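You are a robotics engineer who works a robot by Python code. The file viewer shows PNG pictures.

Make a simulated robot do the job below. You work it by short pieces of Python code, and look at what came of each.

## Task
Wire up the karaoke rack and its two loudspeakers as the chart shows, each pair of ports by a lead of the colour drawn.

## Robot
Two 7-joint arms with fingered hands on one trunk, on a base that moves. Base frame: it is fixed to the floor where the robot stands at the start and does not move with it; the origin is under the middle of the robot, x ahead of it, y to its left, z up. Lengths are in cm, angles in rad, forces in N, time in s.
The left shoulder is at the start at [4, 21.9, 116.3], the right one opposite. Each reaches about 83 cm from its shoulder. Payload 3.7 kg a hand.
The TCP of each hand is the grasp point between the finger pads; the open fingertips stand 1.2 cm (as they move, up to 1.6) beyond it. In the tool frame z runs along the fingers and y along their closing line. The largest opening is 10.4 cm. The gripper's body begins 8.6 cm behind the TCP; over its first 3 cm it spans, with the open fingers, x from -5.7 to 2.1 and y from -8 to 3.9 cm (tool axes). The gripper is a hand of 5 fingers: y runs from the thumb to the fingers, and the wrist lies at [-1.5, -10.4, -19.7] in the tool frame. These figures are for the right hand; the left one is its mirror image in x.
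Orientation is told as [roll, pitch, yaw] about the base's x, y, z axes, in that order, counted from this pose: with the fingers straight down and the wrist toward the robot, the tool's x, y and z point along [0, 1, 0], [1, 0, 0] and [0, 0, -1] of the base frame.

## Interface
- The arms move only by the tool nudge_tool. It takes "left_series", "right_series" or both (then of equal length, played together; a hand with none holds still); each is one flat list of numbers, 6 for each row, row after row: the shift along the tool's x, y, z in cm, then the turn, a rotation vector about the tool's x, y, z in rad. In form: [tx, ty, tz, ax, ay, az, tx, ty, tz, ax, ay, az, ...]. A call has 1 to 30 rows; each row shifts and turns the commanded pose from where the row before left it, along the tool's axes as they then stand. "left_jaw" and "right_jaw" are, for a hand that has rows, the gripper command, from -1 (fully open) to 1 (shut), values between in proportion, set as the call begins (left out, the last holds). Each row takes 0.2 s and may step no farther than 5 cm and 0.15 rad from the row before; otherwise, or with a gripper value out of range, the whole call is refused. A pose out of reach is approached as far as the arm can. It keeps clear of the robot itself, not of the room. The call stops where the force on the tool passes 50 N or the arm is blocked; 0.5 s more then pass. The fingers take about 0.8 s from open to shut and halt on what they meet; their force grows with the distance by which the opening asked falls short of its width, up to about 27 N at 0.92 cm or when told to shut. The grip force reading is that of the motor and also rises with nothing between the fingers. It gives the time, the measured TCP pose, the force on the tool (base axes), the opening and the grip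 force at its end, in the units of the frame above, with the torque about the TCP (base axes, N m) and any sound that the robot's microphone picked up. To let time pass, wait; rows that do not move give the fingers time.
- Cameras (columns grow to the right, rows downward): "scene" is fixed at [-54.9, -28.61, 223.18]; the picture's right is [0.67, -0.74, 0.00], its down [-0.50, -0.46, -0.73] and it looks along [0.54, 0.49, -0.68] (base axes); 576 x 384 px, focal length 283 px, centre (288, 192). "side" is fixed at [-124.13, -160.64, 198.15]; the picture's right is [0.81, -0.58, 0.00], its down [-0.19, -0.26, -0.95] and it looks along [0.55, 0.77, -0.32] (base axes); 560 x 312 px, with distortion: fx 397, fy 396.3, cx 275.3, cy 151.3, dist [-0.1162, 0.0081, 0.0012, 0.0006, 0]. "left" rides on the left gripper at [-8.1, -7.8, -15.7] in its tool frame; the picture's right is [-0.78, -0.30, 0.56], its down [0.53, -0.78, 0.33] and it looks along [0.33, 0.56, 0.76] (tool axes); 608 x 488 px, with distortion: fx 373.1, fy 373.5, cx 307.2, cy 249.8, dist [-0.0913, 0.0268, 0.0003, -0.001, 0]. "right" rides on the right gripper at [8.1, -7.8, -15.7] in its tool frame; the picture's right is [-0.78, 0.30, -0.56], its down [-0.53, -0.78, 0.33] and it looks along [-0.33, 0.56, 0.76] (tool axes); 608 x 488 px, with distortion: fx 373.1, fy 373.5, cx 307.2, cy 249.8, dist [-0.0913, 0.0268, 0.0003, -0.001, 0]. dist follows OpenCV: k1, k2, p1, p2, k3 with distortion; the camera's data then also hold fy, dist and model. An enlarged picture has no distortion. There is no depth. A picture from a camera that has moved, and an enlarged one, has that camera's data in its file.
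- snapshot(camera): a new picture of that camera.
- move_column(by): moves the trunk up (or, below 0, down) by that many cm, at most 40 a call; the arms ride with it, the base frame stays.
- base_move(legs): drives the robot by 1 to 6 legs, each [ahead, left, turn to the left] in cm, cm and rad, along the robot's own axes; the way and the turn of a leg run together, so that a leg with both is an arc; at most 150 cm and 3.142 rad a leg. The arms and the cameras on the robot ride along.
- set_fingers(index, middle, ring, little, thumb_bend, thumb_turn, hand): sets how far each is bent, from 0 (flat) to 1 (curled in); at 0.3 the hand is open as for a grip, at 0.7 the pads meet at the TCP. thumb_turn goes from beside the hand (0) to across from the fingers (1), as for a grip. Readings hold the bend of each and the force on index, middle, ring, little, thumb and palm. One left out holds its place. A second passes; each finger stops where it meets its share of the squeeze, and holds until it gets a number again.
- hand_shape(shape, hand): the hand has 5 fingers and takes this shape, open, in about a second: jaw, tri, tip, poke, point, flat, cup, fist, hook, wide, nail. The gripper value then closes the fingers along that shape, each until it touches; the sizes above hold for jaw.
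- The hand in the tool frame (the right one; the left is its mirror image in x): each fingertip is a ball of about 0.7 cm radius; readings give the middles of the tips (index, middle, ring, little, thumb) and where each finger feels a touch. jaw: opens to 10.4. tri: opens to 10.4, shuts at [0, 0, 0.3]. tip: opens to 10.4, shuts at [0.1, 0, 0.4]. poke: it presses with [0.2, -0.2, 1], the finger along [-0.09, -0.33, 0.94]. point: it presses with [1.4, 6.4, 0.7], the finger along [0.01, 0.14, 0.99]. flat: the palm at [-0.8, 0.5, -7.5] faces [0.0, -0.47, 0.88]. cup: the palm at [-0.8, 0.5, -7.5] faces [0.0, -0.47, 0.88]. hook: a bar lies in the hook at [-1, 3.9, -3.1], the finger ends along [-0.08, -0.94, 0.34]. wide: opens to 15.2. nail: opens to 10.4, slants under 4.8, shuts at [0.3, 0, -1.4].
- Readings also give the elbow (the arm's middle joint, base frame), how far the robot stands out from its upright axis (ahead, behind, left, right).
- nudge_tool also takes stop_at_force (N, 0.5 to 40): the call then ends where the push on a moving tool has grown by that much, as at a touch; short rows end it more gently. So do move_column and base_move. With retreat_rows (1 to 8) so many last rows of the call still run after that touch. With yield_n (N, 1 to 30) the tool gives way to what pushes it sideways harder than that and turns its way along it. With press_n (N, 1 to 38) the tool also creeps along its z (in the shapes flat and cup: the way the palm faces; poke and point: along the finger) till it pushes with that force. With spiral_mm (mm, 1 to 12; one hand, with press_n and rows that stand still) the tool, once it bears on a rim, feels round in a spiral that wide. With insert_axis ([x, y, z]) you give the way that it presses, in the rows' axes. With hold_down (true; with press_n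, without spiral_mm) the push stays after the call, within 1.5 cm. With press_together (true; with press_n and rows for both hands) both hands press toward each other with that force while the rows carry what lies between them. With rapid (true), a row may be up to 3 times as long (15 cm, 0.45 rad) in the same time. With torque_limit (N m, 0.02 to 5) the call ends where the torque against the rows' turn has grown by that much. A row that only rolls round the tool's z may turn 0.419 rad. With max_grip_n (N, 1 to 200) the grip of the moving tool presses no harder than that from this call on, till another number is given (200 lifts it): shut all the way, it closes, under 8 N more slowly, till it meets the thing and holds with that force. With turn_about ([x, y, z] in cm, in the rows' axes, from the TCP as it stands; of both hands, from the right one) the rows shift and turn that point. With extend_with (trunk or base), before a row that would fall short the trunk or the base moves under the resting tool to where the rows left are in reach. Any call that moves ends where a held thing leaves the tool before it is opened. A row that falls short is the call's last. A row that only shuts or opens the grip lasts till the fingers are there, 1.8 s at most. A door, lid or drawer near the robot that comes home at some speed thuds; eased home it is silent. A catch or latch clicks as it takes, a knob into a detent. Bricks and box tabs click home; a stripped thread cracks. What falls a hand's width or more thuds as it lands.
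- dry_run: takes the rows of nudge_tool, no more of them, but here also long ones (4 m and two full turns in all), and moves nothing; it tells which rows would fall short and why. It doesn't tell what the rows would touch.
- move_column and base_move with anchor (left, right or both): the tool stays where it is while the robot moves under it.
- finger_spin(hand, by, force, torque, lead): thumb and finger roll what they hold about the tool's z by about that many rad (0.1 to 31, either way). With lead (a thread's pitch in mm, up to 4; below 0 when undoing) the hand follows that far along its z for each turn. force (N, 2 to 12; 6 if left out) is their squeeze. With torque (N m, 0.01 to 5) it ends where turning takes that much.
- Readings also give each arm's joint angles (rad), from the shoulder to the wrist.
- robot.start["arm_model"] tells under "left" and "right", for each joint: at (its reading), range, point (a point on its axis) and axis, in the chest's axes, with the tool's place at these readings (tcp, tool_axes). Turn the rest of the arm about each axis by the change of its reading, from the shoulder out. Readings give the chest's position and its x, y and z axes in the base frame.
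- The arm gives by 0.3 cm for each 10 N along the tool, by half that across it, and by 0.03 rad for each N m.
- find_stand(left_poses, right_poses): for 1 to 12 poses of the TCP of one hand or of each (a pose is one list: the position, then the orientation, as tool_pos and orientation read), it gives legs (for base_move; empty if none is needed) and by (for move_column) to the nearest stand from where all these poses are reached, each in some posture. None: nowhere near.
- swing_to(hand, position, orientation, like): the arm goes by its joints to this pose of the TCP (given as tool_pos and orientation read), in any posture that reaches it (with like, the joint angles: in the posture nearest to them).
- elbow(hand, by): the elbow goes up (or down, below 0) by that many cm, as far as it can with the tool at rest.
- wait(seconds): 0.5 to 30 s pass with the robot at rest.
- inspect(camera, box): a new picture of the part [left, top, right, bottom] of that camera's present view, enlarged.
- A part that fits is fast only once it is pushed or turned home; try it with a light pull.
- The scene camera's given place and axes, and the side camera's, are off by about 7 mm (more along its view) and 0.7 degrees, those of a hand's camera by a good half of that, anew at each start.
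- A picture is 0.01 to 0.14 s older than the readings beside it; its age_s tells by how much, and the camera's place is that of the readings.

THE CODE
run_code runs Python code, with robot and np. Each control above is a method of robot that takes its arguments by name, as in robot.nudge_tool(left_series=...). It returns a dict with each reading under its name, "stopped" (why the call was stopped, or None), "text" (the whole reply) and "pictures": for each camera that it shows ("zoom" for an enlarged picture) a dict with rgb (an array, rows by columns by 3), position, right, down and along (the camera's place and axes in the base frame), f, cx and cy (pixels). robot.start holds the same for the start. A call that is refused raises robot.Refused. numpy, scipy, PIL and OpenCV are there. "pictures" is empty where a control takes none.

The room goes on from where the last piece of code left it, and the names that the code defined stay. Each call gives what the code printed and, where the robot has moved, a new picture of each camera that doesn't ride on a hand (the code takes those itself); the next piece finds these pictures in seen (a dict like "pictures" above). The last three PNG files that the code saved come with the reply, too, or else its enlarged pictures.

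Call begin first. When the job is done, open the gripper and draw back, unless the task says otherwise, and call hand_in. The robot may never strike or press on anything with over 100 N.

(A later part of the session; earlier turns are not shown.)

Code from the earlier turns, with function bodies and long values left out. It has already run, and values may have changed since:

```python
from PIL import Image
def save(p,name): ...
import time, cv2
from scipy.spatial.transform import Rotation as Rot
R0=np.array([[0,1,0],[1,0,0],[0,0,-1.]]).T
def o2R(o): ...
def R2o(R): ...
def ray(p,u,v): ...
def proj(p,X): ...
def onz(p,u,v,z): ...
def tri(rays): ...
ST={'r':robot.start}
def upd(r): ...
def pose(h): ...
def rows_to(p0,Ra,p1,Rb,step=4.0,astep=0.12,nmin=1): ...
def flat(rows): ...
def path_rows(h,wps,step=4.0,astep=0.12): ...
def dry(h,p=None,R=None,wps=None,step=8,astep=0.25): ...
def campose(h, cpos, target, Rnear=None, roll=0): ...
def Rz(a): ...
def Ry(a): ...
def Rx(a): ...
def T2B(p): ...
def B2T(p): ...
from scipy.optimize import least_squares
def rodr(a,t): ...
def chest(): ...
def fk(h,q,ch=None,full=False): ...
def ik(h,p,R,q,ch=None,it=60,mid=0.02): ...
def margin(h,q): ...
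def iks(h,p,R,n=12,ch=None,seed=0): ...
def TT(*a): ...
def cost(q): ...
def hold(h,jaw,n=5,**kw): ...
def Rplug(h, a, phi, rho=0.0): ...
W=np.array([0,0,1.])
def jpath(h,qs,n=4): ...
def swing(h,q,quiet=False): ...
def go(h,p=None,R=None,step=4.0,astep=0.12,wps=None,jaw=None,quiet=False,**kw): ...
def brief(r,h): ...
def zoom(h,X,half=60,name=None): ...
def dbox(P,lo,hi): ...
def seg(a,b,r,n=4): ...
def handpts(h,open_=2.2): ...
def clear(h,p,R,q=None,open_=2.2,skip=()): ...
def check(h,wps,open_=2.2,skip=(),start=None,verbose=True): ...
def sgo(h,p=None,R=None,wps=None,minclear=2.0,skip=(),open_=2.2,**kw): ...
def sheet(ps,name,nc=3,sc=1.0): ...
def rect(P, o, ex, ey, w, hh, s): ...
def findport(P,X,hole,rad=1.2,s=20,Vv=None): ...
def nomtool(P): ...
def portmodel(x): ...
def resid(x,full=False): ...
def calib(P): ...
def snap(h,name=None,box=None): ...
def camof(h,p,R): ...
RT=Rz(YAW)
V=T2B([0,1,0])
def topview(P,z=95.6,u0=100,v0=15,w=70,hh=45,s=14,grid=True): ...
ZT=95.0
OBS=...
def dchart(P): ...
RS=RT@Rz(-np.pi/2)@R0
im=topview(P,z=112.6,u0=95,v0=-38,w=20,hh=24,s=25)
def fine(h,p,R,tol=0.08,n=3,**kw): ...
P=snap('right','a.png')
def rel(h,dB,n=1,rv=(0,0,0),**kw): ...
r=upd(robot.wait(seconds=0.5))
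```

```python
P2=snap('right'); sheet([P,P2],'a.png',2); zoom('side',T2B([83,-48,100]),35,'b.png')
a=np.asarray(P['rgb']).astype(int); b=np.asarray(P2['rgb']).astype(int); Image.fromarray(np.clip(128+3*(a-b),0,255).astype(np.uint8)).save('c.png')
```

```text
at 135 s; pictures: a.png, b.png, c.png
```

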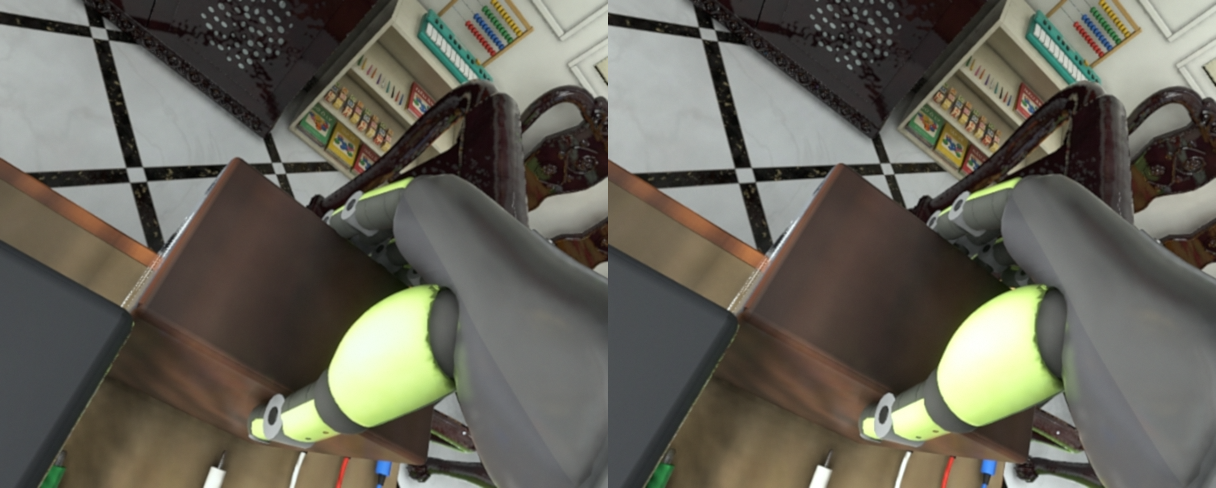

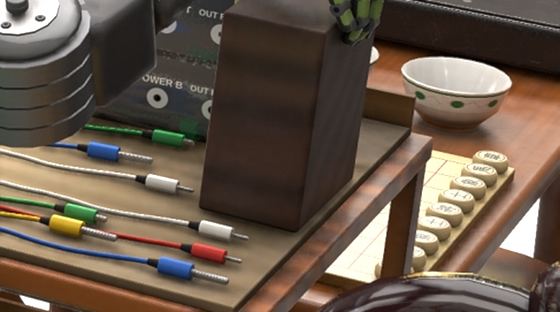

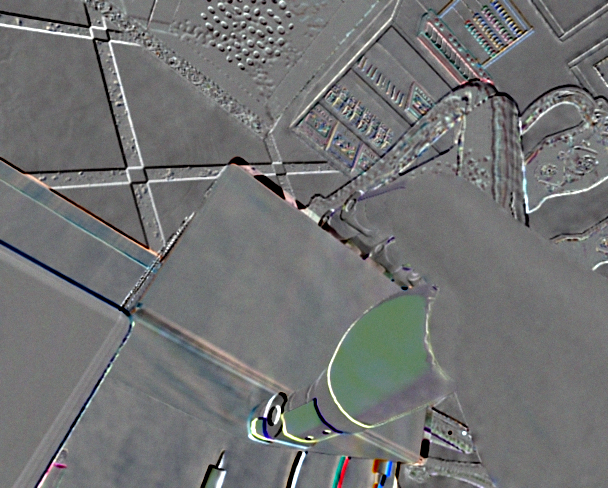

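```python
B0=zoom('side',T2B([83,-48,103]),35); S0=zoom('scene',T2B([83,-48,108]),30)
for k in range(3):
    r=rel('right',V*0.25,1,stop_at_force=12); r=upd(robot.wait(seconds=0.5)); brief(r,'right'); print(r['right_finger forces'],r['right_torque'])
    if abs(B2T(r['right_wrist_force'])[1])>11: break
B1=zoom('side',T2B([83,-48,103]),35); S1=zoom('scene',T2B([83,-48,108]),30)
def diff(a,b): return np.clip(128+3*(np.asarray(a['rgb']).astype(int)-np.asarray(b['rgb']).astype(int)),0,255).astype(np.uint8)
sheet([B1,diff(B0,B1),S1,diff(S0,S1)],'a.png',2)
```

```text
right t=136.5 stop: None uvz [ 83.22 -48.47 110.79] F(uvz) [ -0.31  -1.68 -11.  ] w 8.79 gf 27.1 q [ 2.    0.36 -2.11  1.14 -1.57  1.81 -0.95]
[12.6, 8.1, 4.3, 1.1, 23.8, 0.0] [0.12, -0.01, 0.08]
right t=137.8 stop: None uvz [ 83.34 -48.3  110.83] F(uvz) [ 0.5  -2.46 -7.7 ] w 8.87 gf 27.4 q [ 2.    0.36 -2.11  1.13 -1.57  1.82 -0.96]
[12.4, 8.2, 4.8, 0.4, 23.2, 0.1] [0.09, -0.03, 0.12]
right t=139.1 stop: None uvz [ 83.25 -48.06 111.06] F(uvz) [-0.51 -1.31 -6.5 ] w 8.9 gf 26.7 q [ 2.    0.35 -2.1   1.12 -1.56  1.82 -0.96]
[13.1, 7.5, 4.5, 1.6, 25.4, 0.0] [0.14, 0.07, 0.01]
at 139 s; pictures: scene, side, a.png
```

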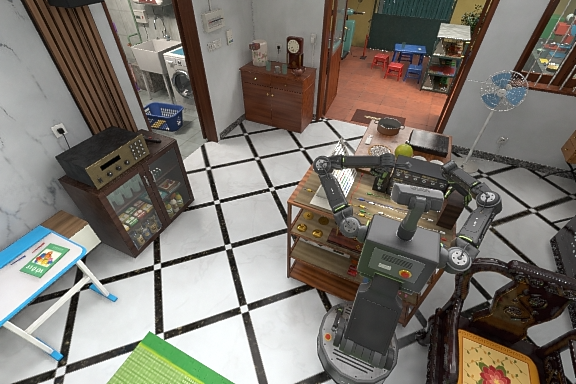

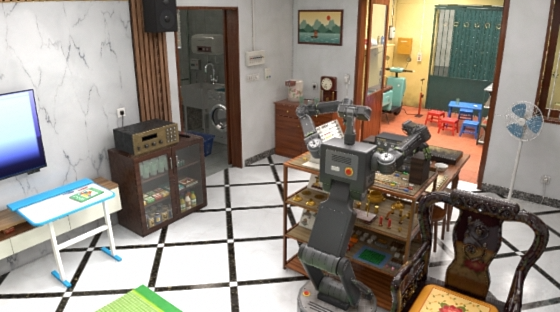

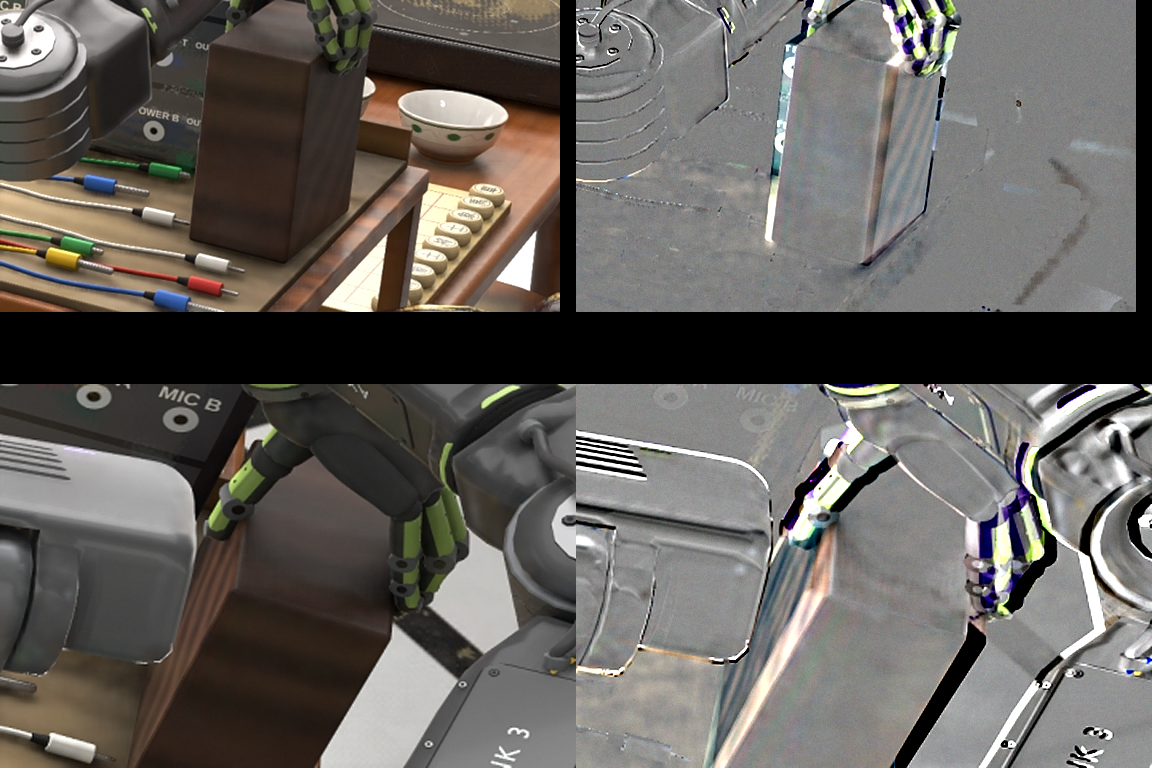

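```python
r=rel('right',-V*0.7+W*-0.3,3,stop_at_force=14); brief(r,'right')
r=hold('right',-1,n=5); brief(r,'right')
r=go('right',T2B([83.2,-48.6,118]),RS,step=2)
P=snap('right'); a=topview(P,z=112.6,u0=95,v0=-38,w=20,hh=24,s=25)
sgo('right',wps=[(T2B([76,-50,124]),RT@Rz(-0.9)@R0),(T2B([62,-56,124]),RT@Rz(-0.3)@R0)],open_=5.9,minclear=1.5)
r=upd(robot.hand_shape(shape='tip',hand='right')); r=hold('right',0.3)
PHI=np.radians(50)
Rg=Rplug('left',-V,PHI)
c=check('left',[(T2B([77.9,-36,108]),Rg),(T2B([77.9,-40.2,96.1]),Rg)],skip=('tips',))
Image.fromarray(a).save('a.png')
```

```text
right t=140.2 stop: None uvz [ 83.33 -48.18 110.99] F(uvz) [-0.67  4.6  -2.1 ] w 8.91 gf 27.1 q [ 2.    0.36 -2.1   1.13 -1.56  1.81 -0.96]
right t=142.7 stop: None uvz [ 83.35 -48.33 111.01] F(uvz) [0.24 0.45 0.2 ] w 10.18 gf 0.0 q [ 2.    0.36 -2.1   1.12 -1.56  1.81 -0.96]
right t=143.9 stop: None uvz [ 83.12 -48.79 117.94] F(uvz) [ 0.07 -0.13  0.5 ] w 10.18 gf 0.0 q [ 2.1   0.34 -2.08  1.03 -1.55  1.91 -1.08]
right t=146.5 stop: None uvz [ 61.88 -56.19 124.01] F(uvz) [ 0.28  0.23 -0.3 ] w 10.18 gf 0.0 q [ 2.59  1.3  -1.86  2.15 -1.56  1.74 -2.07]
check left clear (0.8, 'table', 'hand', 31) margin 0.34 err 0.00 q [ 1.34  0.12 -1.66  1.45 -2.52  0.77 -1.2 ]
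at 150 s; pictures: scene, side, a.png
```

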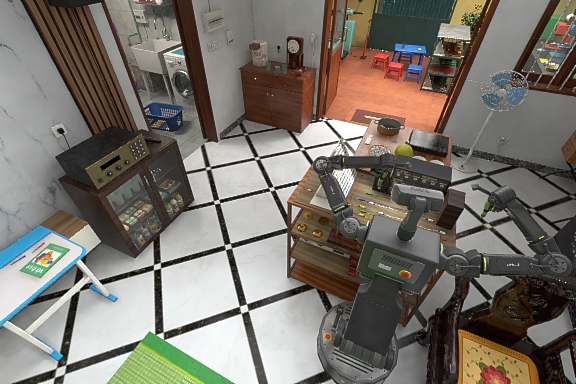

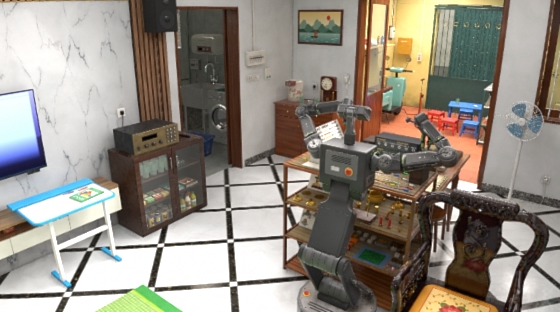

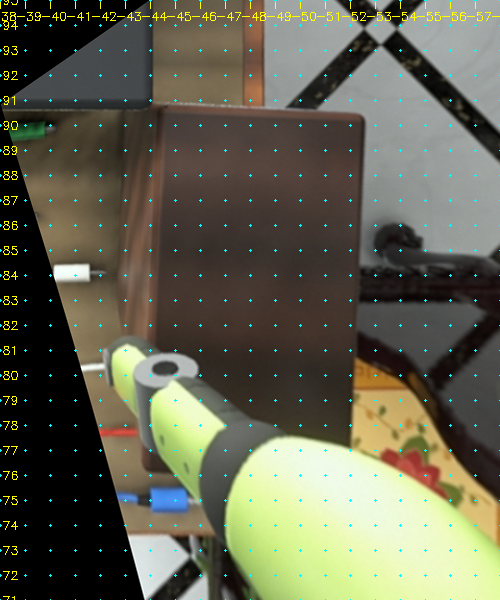

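```python
OBS['spkR']=([75.3,-52.6,ZT],[90.7,-43.8,112.6])
r=hold('left',0.3); print(r['left_fingertips'])
sgo('left',wps=[(T2B([74,-28,114]),Rg),(T2B([77.9,-37,102]),Rg)])
upd(robot.wait(seconds=0.5))
P=snap('left','a.png')
Z1=zoom('left',T2B([77.9,-40.5,95.7]),55); Z2=zoom('left',T2B([81.7,-34.5,95.7]),60); Z3=zoom('left',T2B([88.4,-37,95.7]),55); Z4=zoom('left',T2B([70.9,-47.3,95.7]),55)
sheet([Z1,Z2,Z3,Z4],'b.png',2)
```

```text
[[0.0, 2.43, 0.39], [0.85, -0.37, -4.7], [2.51, -0.72, -5.48], [3.57, -0.76, -6.24], [0.04, -2.58, 0.27]]
left t=155.4 stop: None uvz [ 78.   -36.91 101.89] F(uvz) [-0.54 -0.04 -0.2 ] w 3.59 gf 0.1 q [ 1.48  0.24 -1.65  1.61 -2.38  0.81 -1.22]
at 156 s; pictures: scene, side, a.png, b.png
```

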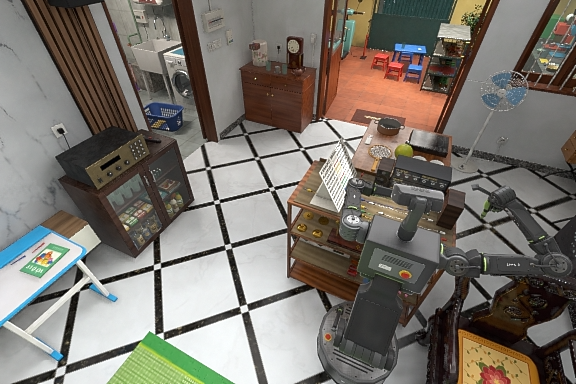

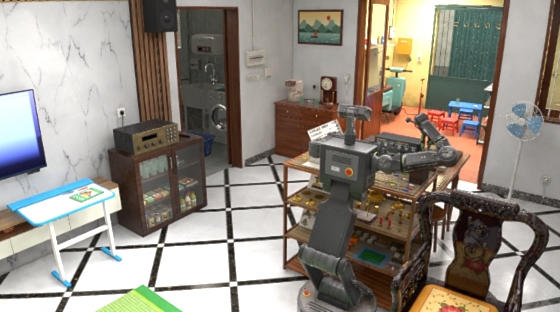

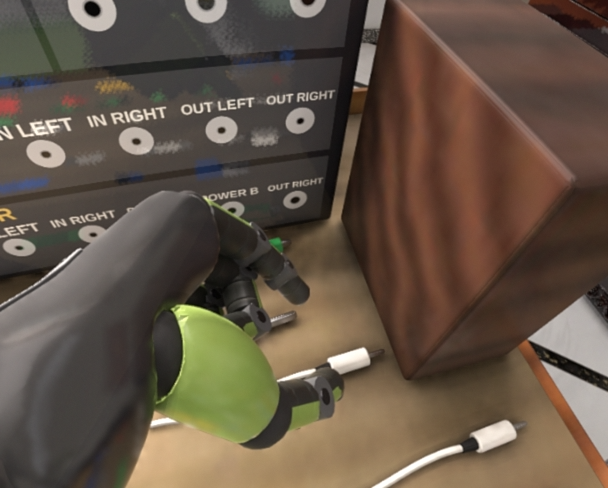

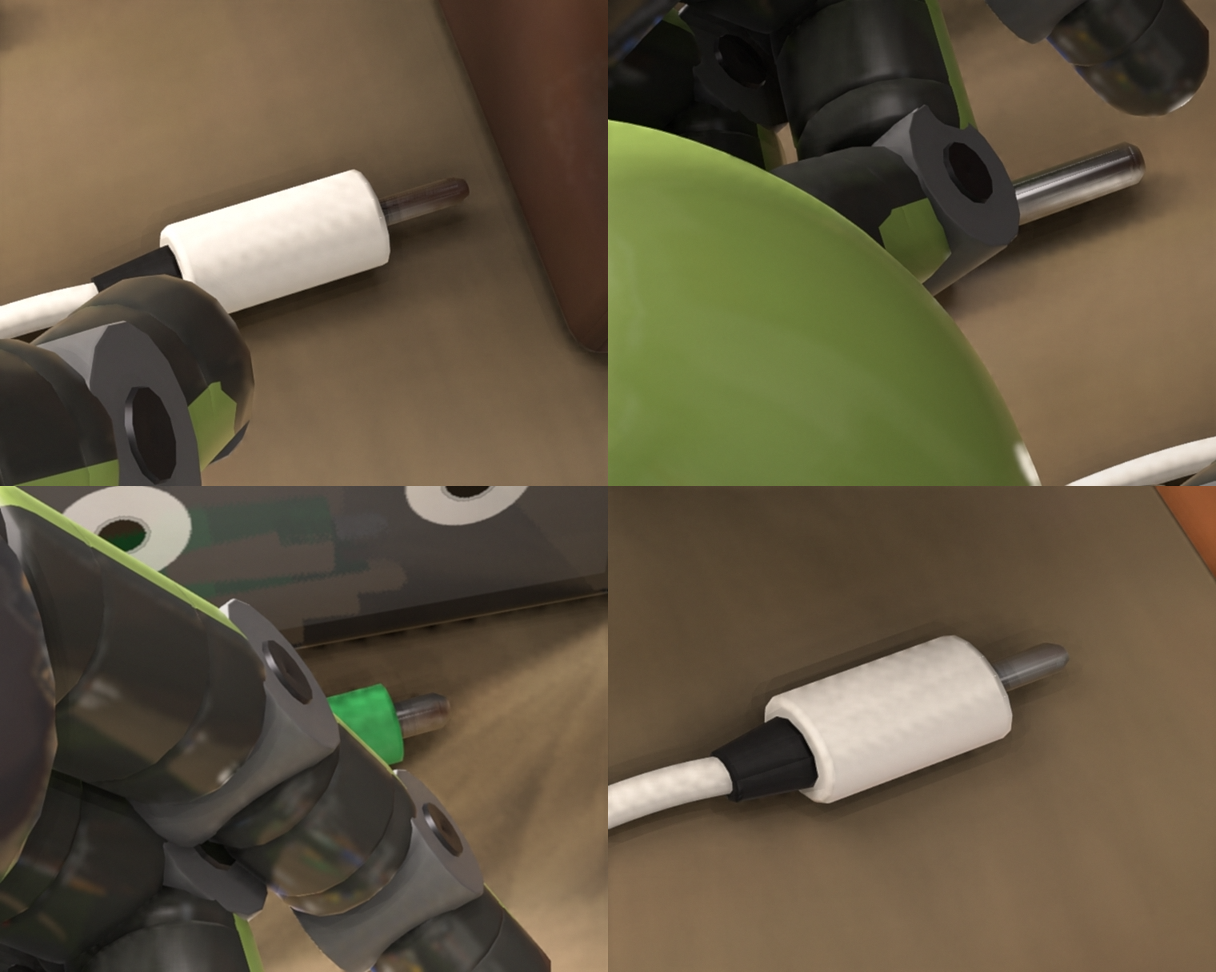

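```python
DIM={'white':dict(r=0.7,L=2.7,pr=0.16,pl=1.3),'red':dict(r=0.7,L=2.7,pr=0.16,pl=1.3),'green':dict(r=0.7,L=2.7,pr=0.27,pl=0.9),'blue':dict(r=0.8,L=2.7,pr=0.32,pl=2.6),'yellow':dict(r=0.8,L=2.7,pr=0.32,pl=2.6)}
def cmask(rgb,col):
    im=cv2.GaussianBlur(np.asarray(rgb).astype(np.float32),(0,0),0.8)+1; R_,G_,B_=im[...,0],im[...,1],im[...,2]; mx=im.max(2); mn=im.min(2)
    if col=='white': m=((mx-mn)/mx<0.24)&(mn>125)
    if col=='red': m=(R_>1.85*G_)&(R_>1.7*B_)&(R_>75)
    if col=='green': m=(G_>1.45*R_)&(G_>1.25*B_)&(G_>50)
    if col=='blue': m=(B_>1.4*R_)&(B_>1.1*G_)&(B_>60)
    if col=='yellow': m=(R_>2.15*B_)&(G_>1.8*B_)&(R_>1.0*G_)&(G_>0.7*R_)&(R_>90)
    return m.astype(np.uint8)
def basis(a):
    a=a/np.linalg.norm(a); e1=np.cross([0,0,1.],a)
    if np.linalg.norm(e1)<1e-3: e1=np.array([1.,0,0])
    e1/=np.linalg.norm(e1); return a,e1,np.cross(a,e1)
TH=np.linspace(0,2*np.pi,48,endpoint=False)
def cylsil(P,c,a,s0,s1,r,ch=0.0):
    a,e1,e2=basis(a); ring=np.outer(np.cos(TH),e1)+np.outer(np.sin(TH),e2)
    X=np.vstack([c+a*(s0+ch)+ring*r,c+a*(s1-ch)+ring*r]+([c+a*s0+ring*(r-ch),c+a*s1+ring*(r-ch)] if ch else []))
    uv=proj(P,X); idx=cv2.convexHull(uv.astype(np.float32),returnPoints=False)[:,0]; return uv[idx]
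def sdist(poly,pts):
    e=np.roll(poly,-1,0)-poly; l=np.linalg.norm(e,axis=1); k=l>1e-6; n=np.c_[e[k,1],-e[k,0]]/l[k,None]; p0=poly[k]
    if ((poly.mean(0)-p0[0])@n[0])>0: n=-n
    return (pts@n.T-(p0*n).sum(1)).max(1)
def contour(P,col,c,a,grow=0.5):
    D=DIM[col]; m=cmask(P['rgb'],col); sc=P['f']/((c-P['position'])@P['along'])
    k=max(1,int(0.06*sc)); ker=cv2.getStructuringElement(cv2.MORPH_ELLIPSE,(2*k+1,2*k+1))
    m=cv2.morphologyEx(cv2.morphologyEx(m,cv2.MORPH_CLOSE,ker),cv2.MORPH_OPEN,ker)
    s=np.zeros_like(m); cv2.fillPoly(s,[cylsil(P,c,a,-D['L']/2,D['L']/2,D['r']+grow*0.3).round().astype(np.int32)],1)
    n,lab=cv2.connectedComponents(m); ov=np.bincount(lab[s>0],minlength=n); ov[0]=0
    if ov.max()==0: return np.zeros((0,2)),sc
    area=np.bincount(lab.ravel(),minlength=n)
    keep=[i for i in range(1,n) if i==ov.argmax() or (ov[i]>0.85*area[i] and ov[i]>0.05*ov.max())]
    mm=cv2.resize(np.isin(lab,keep).astype(np.uint8),None,fx=2,fy=2,interpolation=cv2.INTER_NEAREST)
    cs,_=cv2.findContours(mm,cv2.RETR_EXTERNAL,cv2.CHAIN_APPROX_NONE); pts=(np.vstack([x[:,0] for x in cs])+0.5)/2-0.5
    Hh,Ww=m.shape; pts=pts[(pts[:,0]>2)&(pts[:,0]<Ww-3)&(pts[:,1]>2)&(pts[:,1]<Hh-3)]
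    return pts[::max(1,len(pts)//300)],sc
def fitplug(Ps,col,c0,a0,sig=(1,1,0.03,0.5,0.01),dims=False,extra=None):
    # sig: prior sigma along axis, sideways, up, yaw, pitch
    D=DIM[col]; a0,e1,e2=basis(np.asarray(a0,float)); c0=np.asarray(c0,float)
    def un(x):
        a=a0+x[3]*e1+x[4]*e2; return c0+x[0]*a0+x[1]*e1+x[2]*e2,a/np.linalg.norm(a),D['r']+(x[5] if dims else 0),D['L']+(x[6] if dims else 0)
    x=np.zeros(7 if dims else 5)
    for it,cs in enumerate((0.3,0.08,0.025,0.015)):
        c,a,r_,L_=un(x)
        if it<2: CS=[contour(P,col,c,a) for P in Ps]
        def f(x):
            c,a,r_,L_=un(x); out=[x[:5]/np.array(sig)]
            for P,(pts,sc) in zip(Ps,CS):
                if not len(pts): continue
                dd=sdist(cylsil(P,c,a,-L_/2,L_/2,r_,0.06),pts)/sc; s_=np.where(dd>0,cs*2.5,cs)
                out.append(np.sign(dd)*np.sqrt(np.log1p((dd/s_)**2))*s_/0.015*np.sqrt(25/len(pts)))
            if extra: out.append(extra(c,a))
            return np.concatenate(out)
        x=least_squares(f,x,diff_step=None,x_scale=0.1,max_nfev=40).x
    c,a,r_,L_=un(x)
    inl=[float((np.abs(sdist(cylsil(P,c,a,-L_/2,L_/2,r_,0.06),pts)/sc)<0.04).mean()) if len(pts) else 0 for P,(pts,sc) in zip(Ps,CS)]
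    return dict(c=c,a=a,r=r_,L=L_,col=col,inl=np.round(inl,2),CS=CS)
def overlay(P,F,pts=None,marks=()):
    im=np.ascontiguousarray(np.asarray(P['rgb']).astype(np.uint8)).copy(); D=DIM[F['col']]; L_=F.get('L',D['L'])
    for s0,s1,r_,ch in ((-L_/2,L_/2,F.get('r',D['r']),0.06),(L_/2,L_/2+D['pl'],D['pr'],0.08)):
        cv2.polylines(im,[(cylsil(P,F['c'],F['a'],s0,s1,r_,ch)*8).round().astype(np.int32)],True,(255,0,255),1,cv2.LINE_AA,3)
    if pts is not None:
        for u,v in pts[::3]: cv2.circle(im,(int(round(u)),int(round(v))),1,(0,255,255),-1)
    for X in marks:
        u,v=proj(P,X); cv2.drawMarker(im,(int(round(u)),int(round(v))),(0,255,255),cv2.MARKER_CROSS,14,1)
    return im
def show(F): 
    a=B2T(F['a']); print(F['col'],'c',B2T(F['c']),'yaw %.1f pitch %.1f'%(np.degrees(np.arctan2(a[1],a[0])),np.degrees(np.arcsin(a[2]))),'r %.3f L %.3f'%(F['r'],F['L']),F['inl'])
t=time.time()
F1=fitplug([Z1],'white',T2B([77.9,-40.2,95.7]),-V,dims=True); F4=fitplug([Z4],'white',T2B([70.9,-47.3,95.7]),-V,dims=True); show(F1);show(F4);print(time.time()-t)
sheet([overlay(Z1,F1,F1['CS'][0][0]),overlay(Z4,F4,F4['CS'][0][0])],'a.png',2)
```

```text
white c [ 77.87 -40.2   95.7 ] yaw -88.5 pitch 0.1 r 0.580 L 2.538 [0.84]
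white c [ 70.95 -47.16  95.7 ] yaw -90.2 pitch 0.0 r 0.578 L 2.539 [0.84]
0.8613927364349365
at 156 s; pictures: a.png
```

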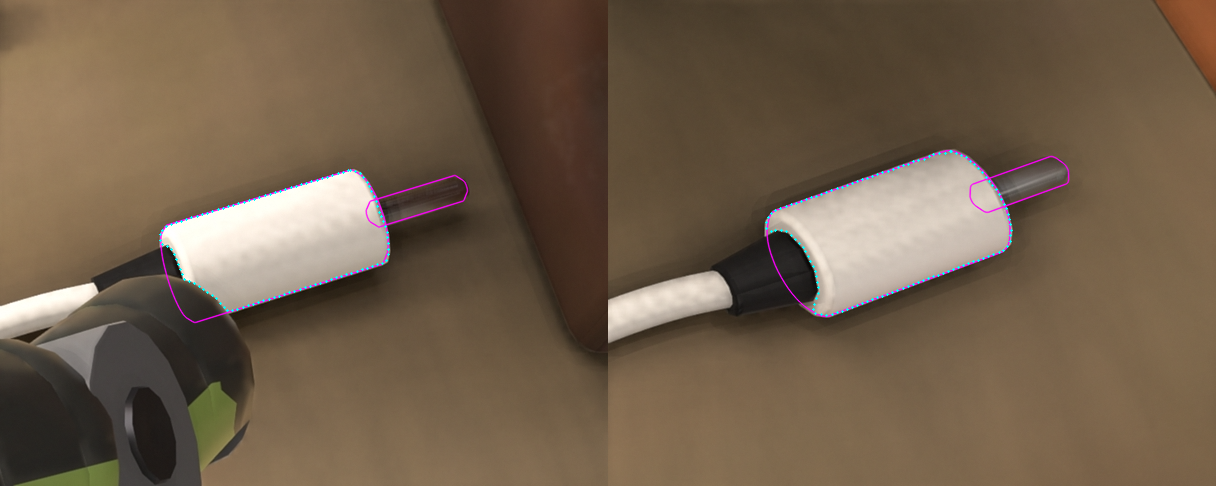

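```python
DIM['white'].update(r=0.58,L=2.54);DIM['red'].update(r=0.58,L=2.54);DIM['green'].update(r=0.65,L=2.54);DIM['blue'].update(r=0.7,L=2.54);DIM['yellow'].update(r=0.7,L=2.54)
sgo('left',T2B([70,-24,104]),Rg); upd(robot.wait(seconds=0.5))
p,R=campose('right',T2B([66,-52,128.]),T2B([70,-62,95])); 
try: sgo('right',p,R)
except RuntimeError as e: print(e)
upd(robot.wait(seconds=0.5))
ims=[]
for col,c in (('white',[70.9,-47.2,95.6]),('green',[67.6,-37,95.65]),('yellow',[64,-37.1,95.7])):
    Ps=[zoom('left',T2B(c)-V*0.7,52),zoom('right',T2B(c)-V*0.7,52)]
    F=fitplug(Ps,col,T2B(c),-V,sig=(1,1,1,.5,.2),dims=True); show(F); ims+=[overlay(P,F) for P in Ps]
sheet(ims,'a.png',2,0.8)
```

```text
left t=157.3 stop: None uvz [ 70.06 -23.84 104.2 ] F(uvz) [0.15 0.16 0.1 ] w 3.59 gf 0.0 q [ 1.51  0.72 -1.63  2.14 -2.4   0.87 -1.19]
right t=159.2 stop: None uvz [ 64.74 -58.06 109.48] F(uvz) [-0.65 -0.43  0.4 ] w 3.48 gf 0.0 q [ 2.31  1.37 -2.08  1.97 -1.51  1.48 -2.14]
white c [ 71.   -47.49  95.31] yaw -90.4 pitch 1.1 r 0.583 L 2.523 [0.79 0.9 ]
green c [ 67.7  -37.1   95.37] yaw -88.5 pitch -10.4 r 0.583 L 2.845 [0.84 0.63]
yellow c [ 64.19 -37.07  95.68] yaw -90.3 pitch -0.0 r 0.694 L 2.597 [0.5 0. ]
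at 160 s; pictures: scene, side, a.png
```

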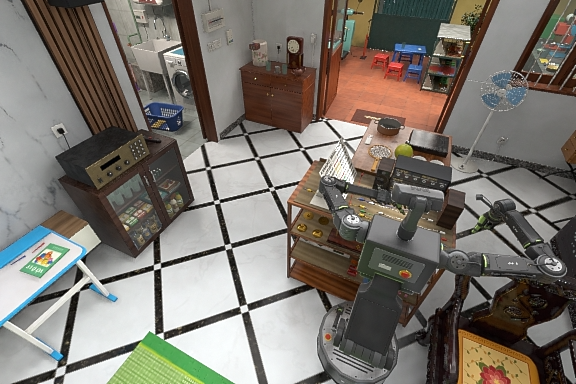

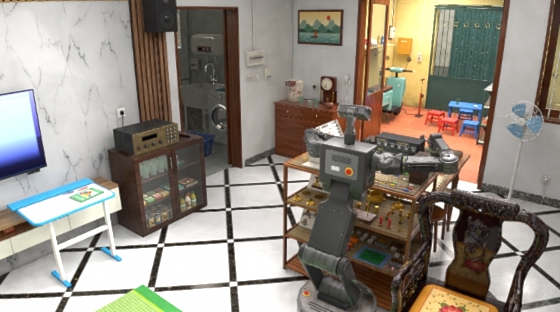

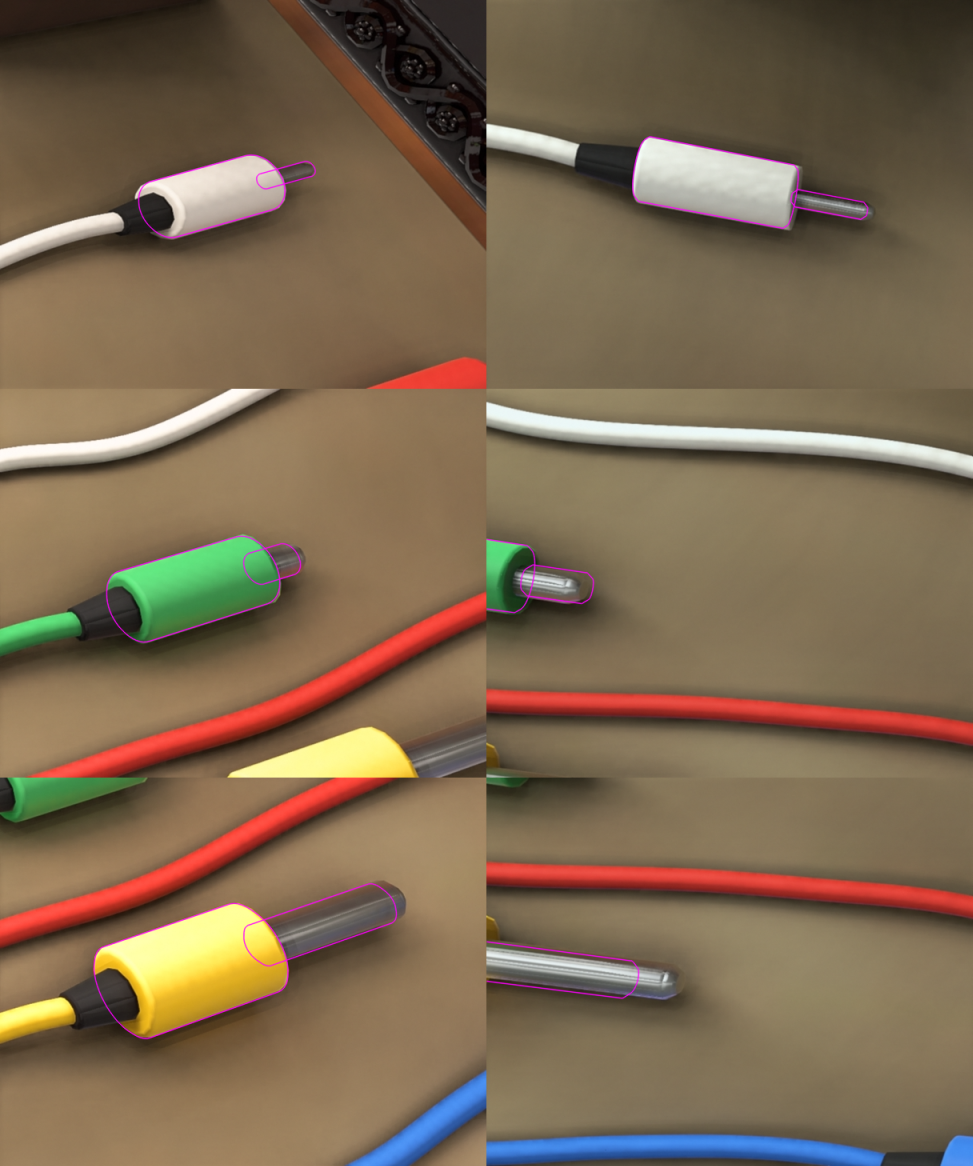

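```python
ZT=94.72
for k in ('table',): OBS[k][1][2]=ZT
DIM['white'].update(r=0.595,L=2.59,pl=1.4);DIM['red'].update(r=0.595,L=2.59,pl=1.4);DIM['green'].update(r=0.595,L=2.59,pl=0.95);DIM['blue'].update(r=0.7,L=2.6,pl=3.0);DIM['yellow'].update(r=0.7,L=2.6,pl=3.0)
PHI=np.radians(55)
sgo('right',T2B([62,-56,122]),RT@Rz(-0.3)@R0,quiet=True)
def tablefit(Ps,col,c,a): 
    c=np.array(c,float); c[2]=ZT+DIM[col]['r']; a=np.array(a,float); a[2]=0
    return fitplug(Ps,col,c,a,sig=(1,1,0.04,0.5,0.01))
F=tablefit([Z1],'white',T2B([77.9,-40.2,0]),-V); show(F)
def grip_pose(h,F,phi=None,up=0.12,fw=0.0):
    a=F['a'].copy(); a[2]=0; a/=np.linalg.norm(a); R=Rplug(h,a,phi or PHI)
    return F['c']+a*fw+W*up-0.35*R[:,2],R,a
r=hold('left',0.45)
pg,Rg,a=grip_pose('left',F)
sgo('left',wps=[(pg+W*5-a*2,Rg),(pg+W*1.5,Rg)],minclear=1.0); fine('left',pg+W*1.5,Rg)
r=go('left',pg-W*0.3,Rg,step=0.3,stop_at_force=3); print(B2T(pg))
r=upd(robot.wait(seconds=0.5)); brief(r,'left'); print(r['left_finger forces'],r['left_fingertips'])
p,R=pose('left'); tips=np.array(r['left_fingertips'])@R.T+p; print(B2T(tips[[0,4]]))
Z=zoom('left',p+a*0.5,70); G=tablefit([Z],'white',F['c'],F['a']); show(G); Image.fromarray(overlay(Z,G,marks=tips[[0,4]])).save('a.png')
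zoom('side',p,25,'b.png')
```

```text
white c [ 77.99 -40.31  95.3 ] yaw -88.4 pitch 0.1 r 0.595 L 2.590 [0.84]
left t=165.6 stop: None uvz [ 78.1  -40.09  97.01] F(uvz) [-0.26  0.5  -0.5 ] w 2.91 gf 0.1 q [ 1.42  0.09 -1.69  1.45 -2.45  0.87 -1.21]
left t=170.0 stop: stopped in row 7 (left hand): the force on the tool changed by as much as was asked; the commanded pose now lies on the row's line, as far along as the tool got uvz [ 78.01 -40.    95.65] F(uvz) [-0.4   0.75  1.1 ] w 2.92 gf 0.1 q [ 1.39  0.09 -1.7   1.45 -2.48  0.85 -1.2 ]
   | stopped in row 7 (left hand): the force on the tool changed by as much as was asked; the commanded pose now lies on the row's line, as far along as the tool got
[ 77.98 -40.11  95.7 ]
left t=170.7 stop: None uvz [ 78.02 -39.97  95.65] F(uvz) [-0.03 -0.1   1.7 ] w 3.0 gf 0.1 q [ 1.39  0.09 -1.7   1.45 -2.48  0.85 -1.2 ]
[0.0, 0.0, 0.0, 0.0, 1.4, 0.0] [[0.01, 2.2, 0.42], [0.85, -0.37, -4.7], [2.51, -0.72, -5.48], [3.69, -0.79, -6.23], [-0.08, -2.29, 0.33]]
[[ 80.22 -40.14  95.29]
 [ 75.74 -40.28  95.44]]
white c [ 78.07 -40.34  95.29] yaw -88.6 pitch 0.2 r 0.595 L 2.590 [0.86]
at 171 s; pictures: scene, side, a.png, b.png
```

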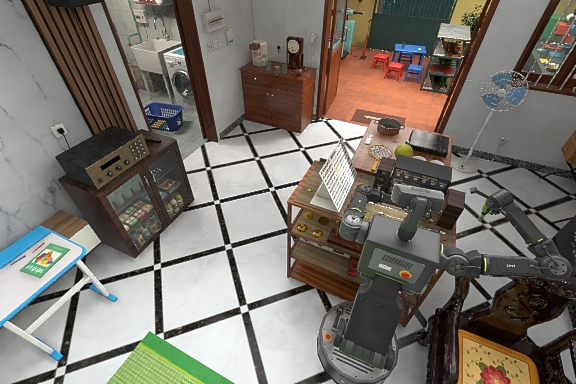

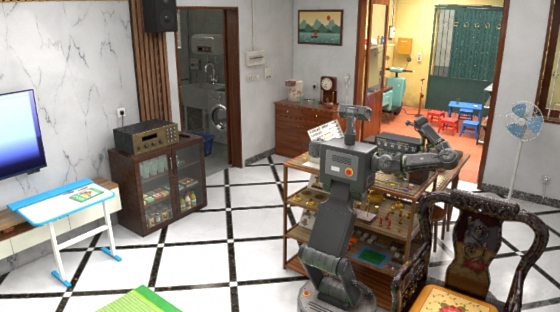

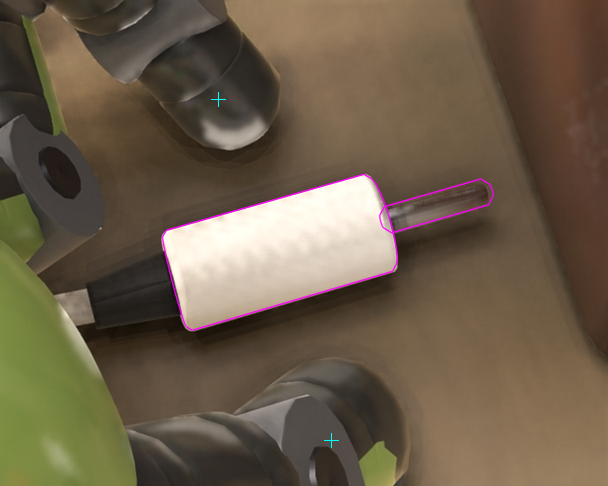

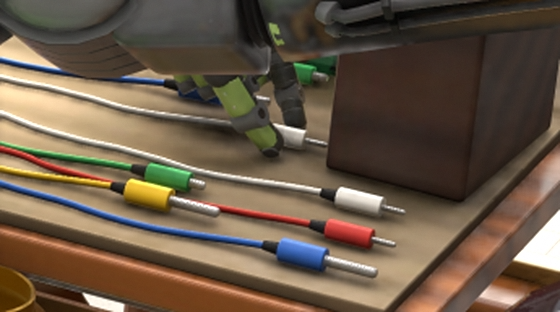

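```python
def intool(h,F,P):
    p,R=P['tool']; return R.T@(F['c']-p),R.T@F['a']
def handfit(h,col,ct,at,half=60,others=(),sig=(0.5,0.15,0.15,0.15,0.15)):
    p,R=pose(h); Z=zoom(h,p+R@(ct+at*(0.3+DIM[col]['pl']/3)),half); p,R=Z['tool']
    tp=np.array(ST['r'][h+'_fingertips']); ymid=(tp[0,1]+tp[4,1])/2+(0.06 if True else 0)
    ex=lambda c,a: np.array([((R.T@(c-p))[1]-ymid)/0.06])
    F=fitplug([Z]+list(others),col,p+R@ct,R@at,sig=sig,extra=ex); ct,at=intool(h,F,Z)
    print('  in tool c',ct,'a',np.round(at,3).tolist(),'phi %.1f skew %.1f'%(np.degrees(np.arctan2(abs(at[0]),at[2])),np.degrees(np.arcsin(at[1]))),F['inl'],'tips',tp[0],tp[4])
    return ct,at,F,Z
r=rel('left',W*0.08-V*0.1)
r=hold('left',1,n=5,max_grip_n=200); brief(r,'left'); print(r['left_finger forces'])
ct,at=intool('left',G,Z)
ct,at,F,Z=handfit('left','white',ct,at); i1=overlay(Z,F); show(F)
r=go('left',pose('left')[0]+W*4+V*1,None,step=0.8); r=upd(robot.wait(seconds=0.5)); print(r['left_finger forces'])
ct,at,F,Z=handfit('left','white',ct,at); i2=overlay(Z,F); show(F)
sheet([i1,i2],'a.png',2); snap('left','b.png')
```

```text
left t=173.5 stop: None uvz [ 77.92 -40.22  96.05] F(uvz) [ 0.62 -0.71  6.5 ] w 0.26 gf 27.0 q [ 1.39  0.09 -1.69  1.45 -2.48  0.85 -1.2 ]
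[21.5, 0.1, 0.0, 0.0, 21.7, 0.0]
  in tool c [0.43 0.01 0.66] a [-0.808, -0.184, 0.56] phi 55.3 skew -10.6 [0.52] tips [-0.18  0.59  0.27] [ 0.05 -0.5   0.12]
white c [ 77.91 -40.29  95.27] yaw -99.3 pitch 0.8 r 0.595 L 2.590 [0.52]
left t=174.6 stop: stopped in row 4 (left hand): the held thing left the tool; the commanded pose is now the measured one uvz [ 77.94 -39.93  96.71] F(uvz) [ 0.1  -0.03 -0.3 ] w 0.01 gf 27.2 q [ 1.41  0.1  -1.69  1.47 -2.46  0.87 -1.2 ]
   | stopped in row 4 (left hand): the held thing left the tool; the commanded pose is now the measured one
[0.1, 0.0, 0.1, 0.0, 0.0, 0.0]
  in tool c [-0.09  0.1   0.12] a [-0.861, 0.158, 0.484] phi 60.6 skew 9.1 [0.37] tips [-0.53 -1.25 -0.28] [ 0.6   0.77 -0.34]
white c [ 78.02 -40.07  96.67] yaw -79.4 pitch 5.8 r 0.595 L 2.590 [0.37]
at 175 s; pictures: scene, side, a.png, b.png
```

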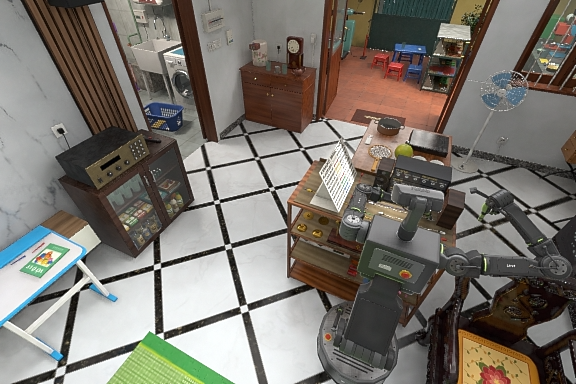

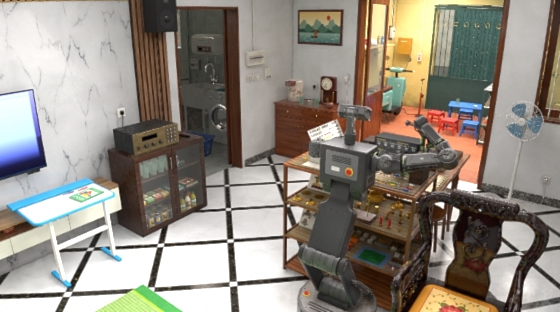

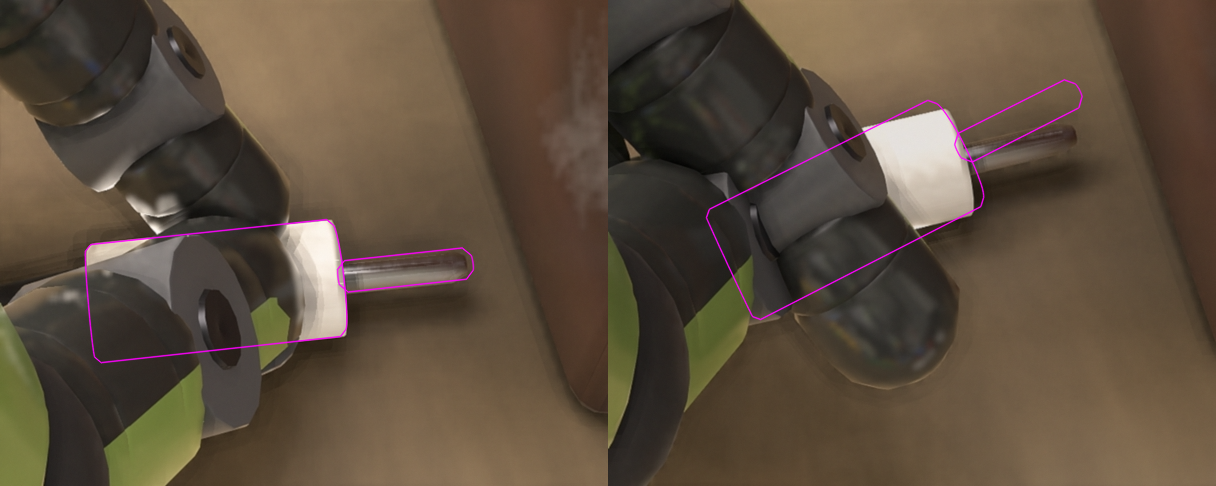

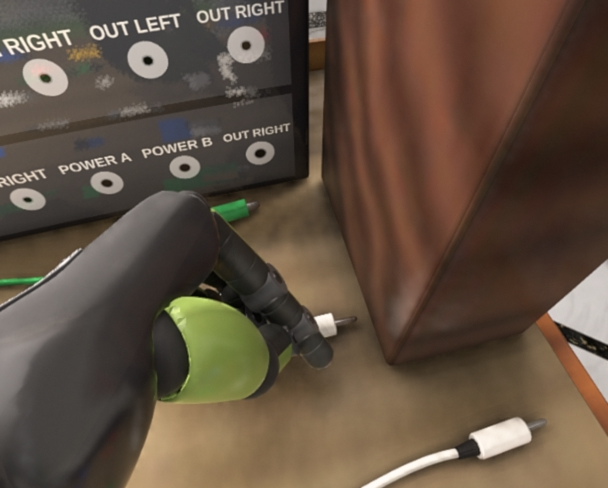

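```python
r=rel('left',W*1.5+V*1.0,2); r=hold('left',0.45,n=4,max_grip_n=200); r=upd(robot.wait(seconds=0.5)); print(r['left_fingertips'])
Z=zoom('left',G['c']-V*0.5,60); G=tablefit([Z],'white',G['c'],G['a']); show(G); i0=overlay(Z,G)
def tipmid(h):
    tp=np.array(ST['r'][h+'_fingertips']); return (tp[0]+tp[4])/2
pg,Rg,a=grip_pose('left',G)
fine('left',pg+W*1.0,Rg); r=go('left',pg-W*0.3,Rg,step=0.3,stop_at_force=3,quiet=True)
ct,at=intool('left',G,dict(tool=pose('left'))); print(ct,at)
ims=[i0]
for g in (3,6):
    r=hold('left',1,n=3,max_grip_n=g); brief(r,'left'); print(r['left_finger forces'])
    ct,at,F,Z=handfit('left','white',ct,at); ims.append(overlay(Z,F)); show(F)
sheet(ims,'a.png',3,0.7)
```

```text
[[-0.03, 2.13, 0.4], [0.91, -0.32, -4.7], [2.54, -0.68, -5.46], [3.59, -0.8, -6.19], [-0.06, -2.17, 0.28]]
white c [ 78.89 -40.26  95.28] yaw -91.6 pitch 0.2 r 0.595 L 2.590 [0.9]
left t=182.7 stop: stopped in row 5 (left hand): the force on the tool changed by as much as was asked; the commanded pose now lies on the row's line, as far along as the tool got uvz [ 78.81 -39.92  95.6 ] F(uvz) [-0.57  1.54  3.  ] w 2.72 gf 0.0 q [ 1.4   0.09 -1.7   1.39 -2.41  0.77 -1.3 ]
   | stopped in row 5 (left hand): the force on the tool changed by as much as was asked; the commanded pose now lies on the row's line, as far along as the tool got
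[-0.09  0.09  0.45] [-0.82  0.    0.57]
left t=184.5 stop: None uvz [ 78.8  -39.92  95.57] F(uvz) [-0.46 -0.49  1.4 ] w 0.46 gf 3.5 q [ 1.4   0.09 -1.7   1.4  -2.41  0.77 -1.3 ]
[3.3, 0.0, 0.1, 0.0, 5.3, 0.1]
  in tool c [-0.1   0.2   0.37] a [-0.868, -0.254, 0.427] phi 63.8 skew -14.7 [0.38] tips [-0.11  1.19  0.38] [-0.13 -0.97  0.44]
white c [ 79.02 -40.3   95.36] yaw -106.6 pitch 8.5 r 0.595 L 2.590 [0.38]
left t=185.5 stop: None uvz [ 78.79 -39.93  95.56] F(uvz) [-0.57  0.18  2.2 ] w 0.47 gf 3.7 q [ 1.4   0.09 -1.7   1.4  -2.41  0.77 -1.3 ]
[3.2, 0.0, 0.1, 0.0, 4.2, 0.0]
  in tool c [0.05 0.12 0.53] a [-0.93, -0.112, 0.35] phi 69.4 skew -6.4 [0.49] tips [-0.11  1.19  0.38] [-0.13 -0.99  0.27]
white c [ 78.94 -40.27  95.13] yaw -98.3 pitch 14.3 r 0.595 L 2.590 [0.49]
at 186 s; pictures: scene, side, a.png
```

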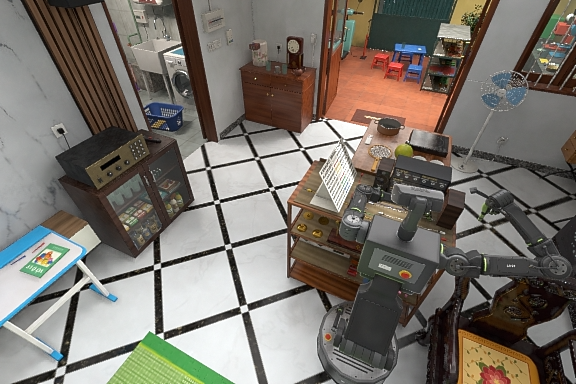

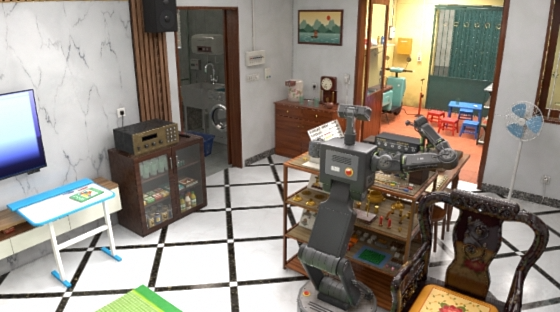

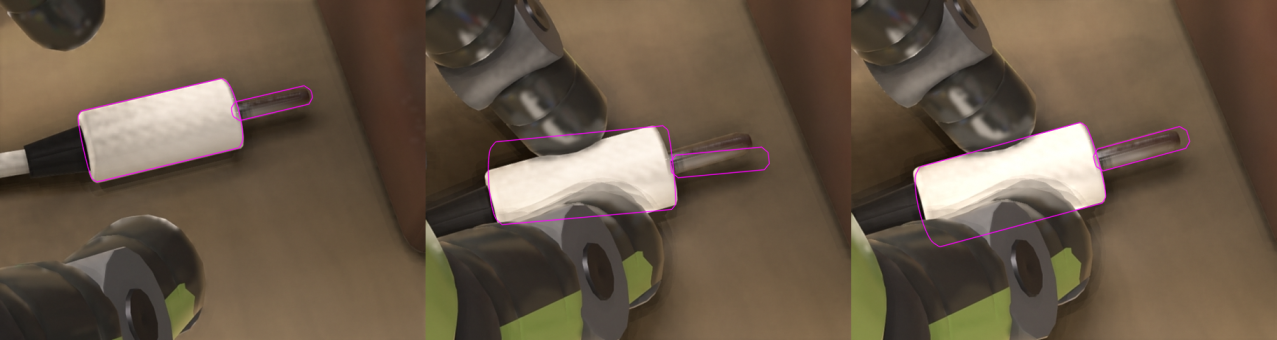

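```python
_contour=contour
def contour(P,col,c,a,grow=0.5):
    pts,sc=_contour(P,col,c,a,grow)
    if len(pts)<10: return pts,sc
    hull=pts[cv2.convexHull(pts.astype(np.float32),returnPoints=False)[:,0]]
    return pts[sdist(hull,pts)>-0.012*sc],sc
ct,at=np.array([-0.09,0.09,0.45]),np.array([-0.82,0,0.57])
ct,at,F,Z=handfit('left','white',ct,at); ims=[overlay(Z,F,F['CS'][0][0])]; show(F)
r=go('left',pose('left')[0]+W*2+V*0.5,None,step=0.5); r=upd(robot.wait(seconds=0.5)); print(r['left_finger forces'])
ct,at,F,Z=handfit('left','white',ct,at); ims.append(overlay(Z,F)); show(F)
for g in (9,):
    r=hold('left',1,n=8,max_grip_n=g); brief(r,'left'); print(r['left_finger forces'],r['left_bend'])
    ct,at,F,Z=handfit('left','white',ct,at); ims.append(overlay(Z,F)); show(F)
sheet(ims,'a.png',3,0.7)
```

```text
in tool c [0.04 0.09 0.47] a [-0.84, -0.021, 0.542] phi 57.2 skew -1.2 [0.95] tips [-0.11  1.19  0.38] [-0.13 -0.99  0.27]
white c [ 78.91 -40.24  95.19] yaw -92.9 pitch 2.2 r 0.595 L 2.590 [0.95]
left t=186.9 stop: None uvz [ 78.85 -39.61  97.46] F(uvz) [-0.14 -0.79 -0.9 ] w 0.65 gf 3.1 q [ 1.43  0.11 -1.69  1.43 -2.37  0.8  -1.31]
[2.7, 0.0, 0.0, 0.1, 3.0, 0.0]
  in tool c [0.06 0.07 0.48] a [-0.84, 0.006, 0.543] phi 57.1 skew 0.4 [0.9] tips [-0.11  1.19  0.38] [-0.15 -1.05  0.31]
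white c [ 78.86 -39.81  97.03] yaw -91.3 pitch 2.1 r 0.595 L 2.590 [0.9]
left t=189.2 stop: None uvz [ 78.89 -39.61  97.46] F(uvz) [ 0.03  0.1  -0.2 ] w 0.68 gf 3.9 q [ 1.43  0.11 -1.69  1.43 -2.37  0.8  -1.31]
[3.6, 0.0, 0.1, 0.0, 3.8, 0.0] [0.67, 0.98, 1.0, 1.0, 0.68, 1.0]
  in tool c [0.05 0.08 0.47] a [-0.839, 0.01, 0.544] phi 57.0 skew 0.6 [0.92] tips [-0.11  1.19  0.38] [-0.14 -1.    0.3 ]
white c [ 78.87 -39.83  97.04] yaw -91.1 pitch 2.0 r 0.595 L 2.590 [0.92]
at 189 s; pictures: scene, side, a.png
```

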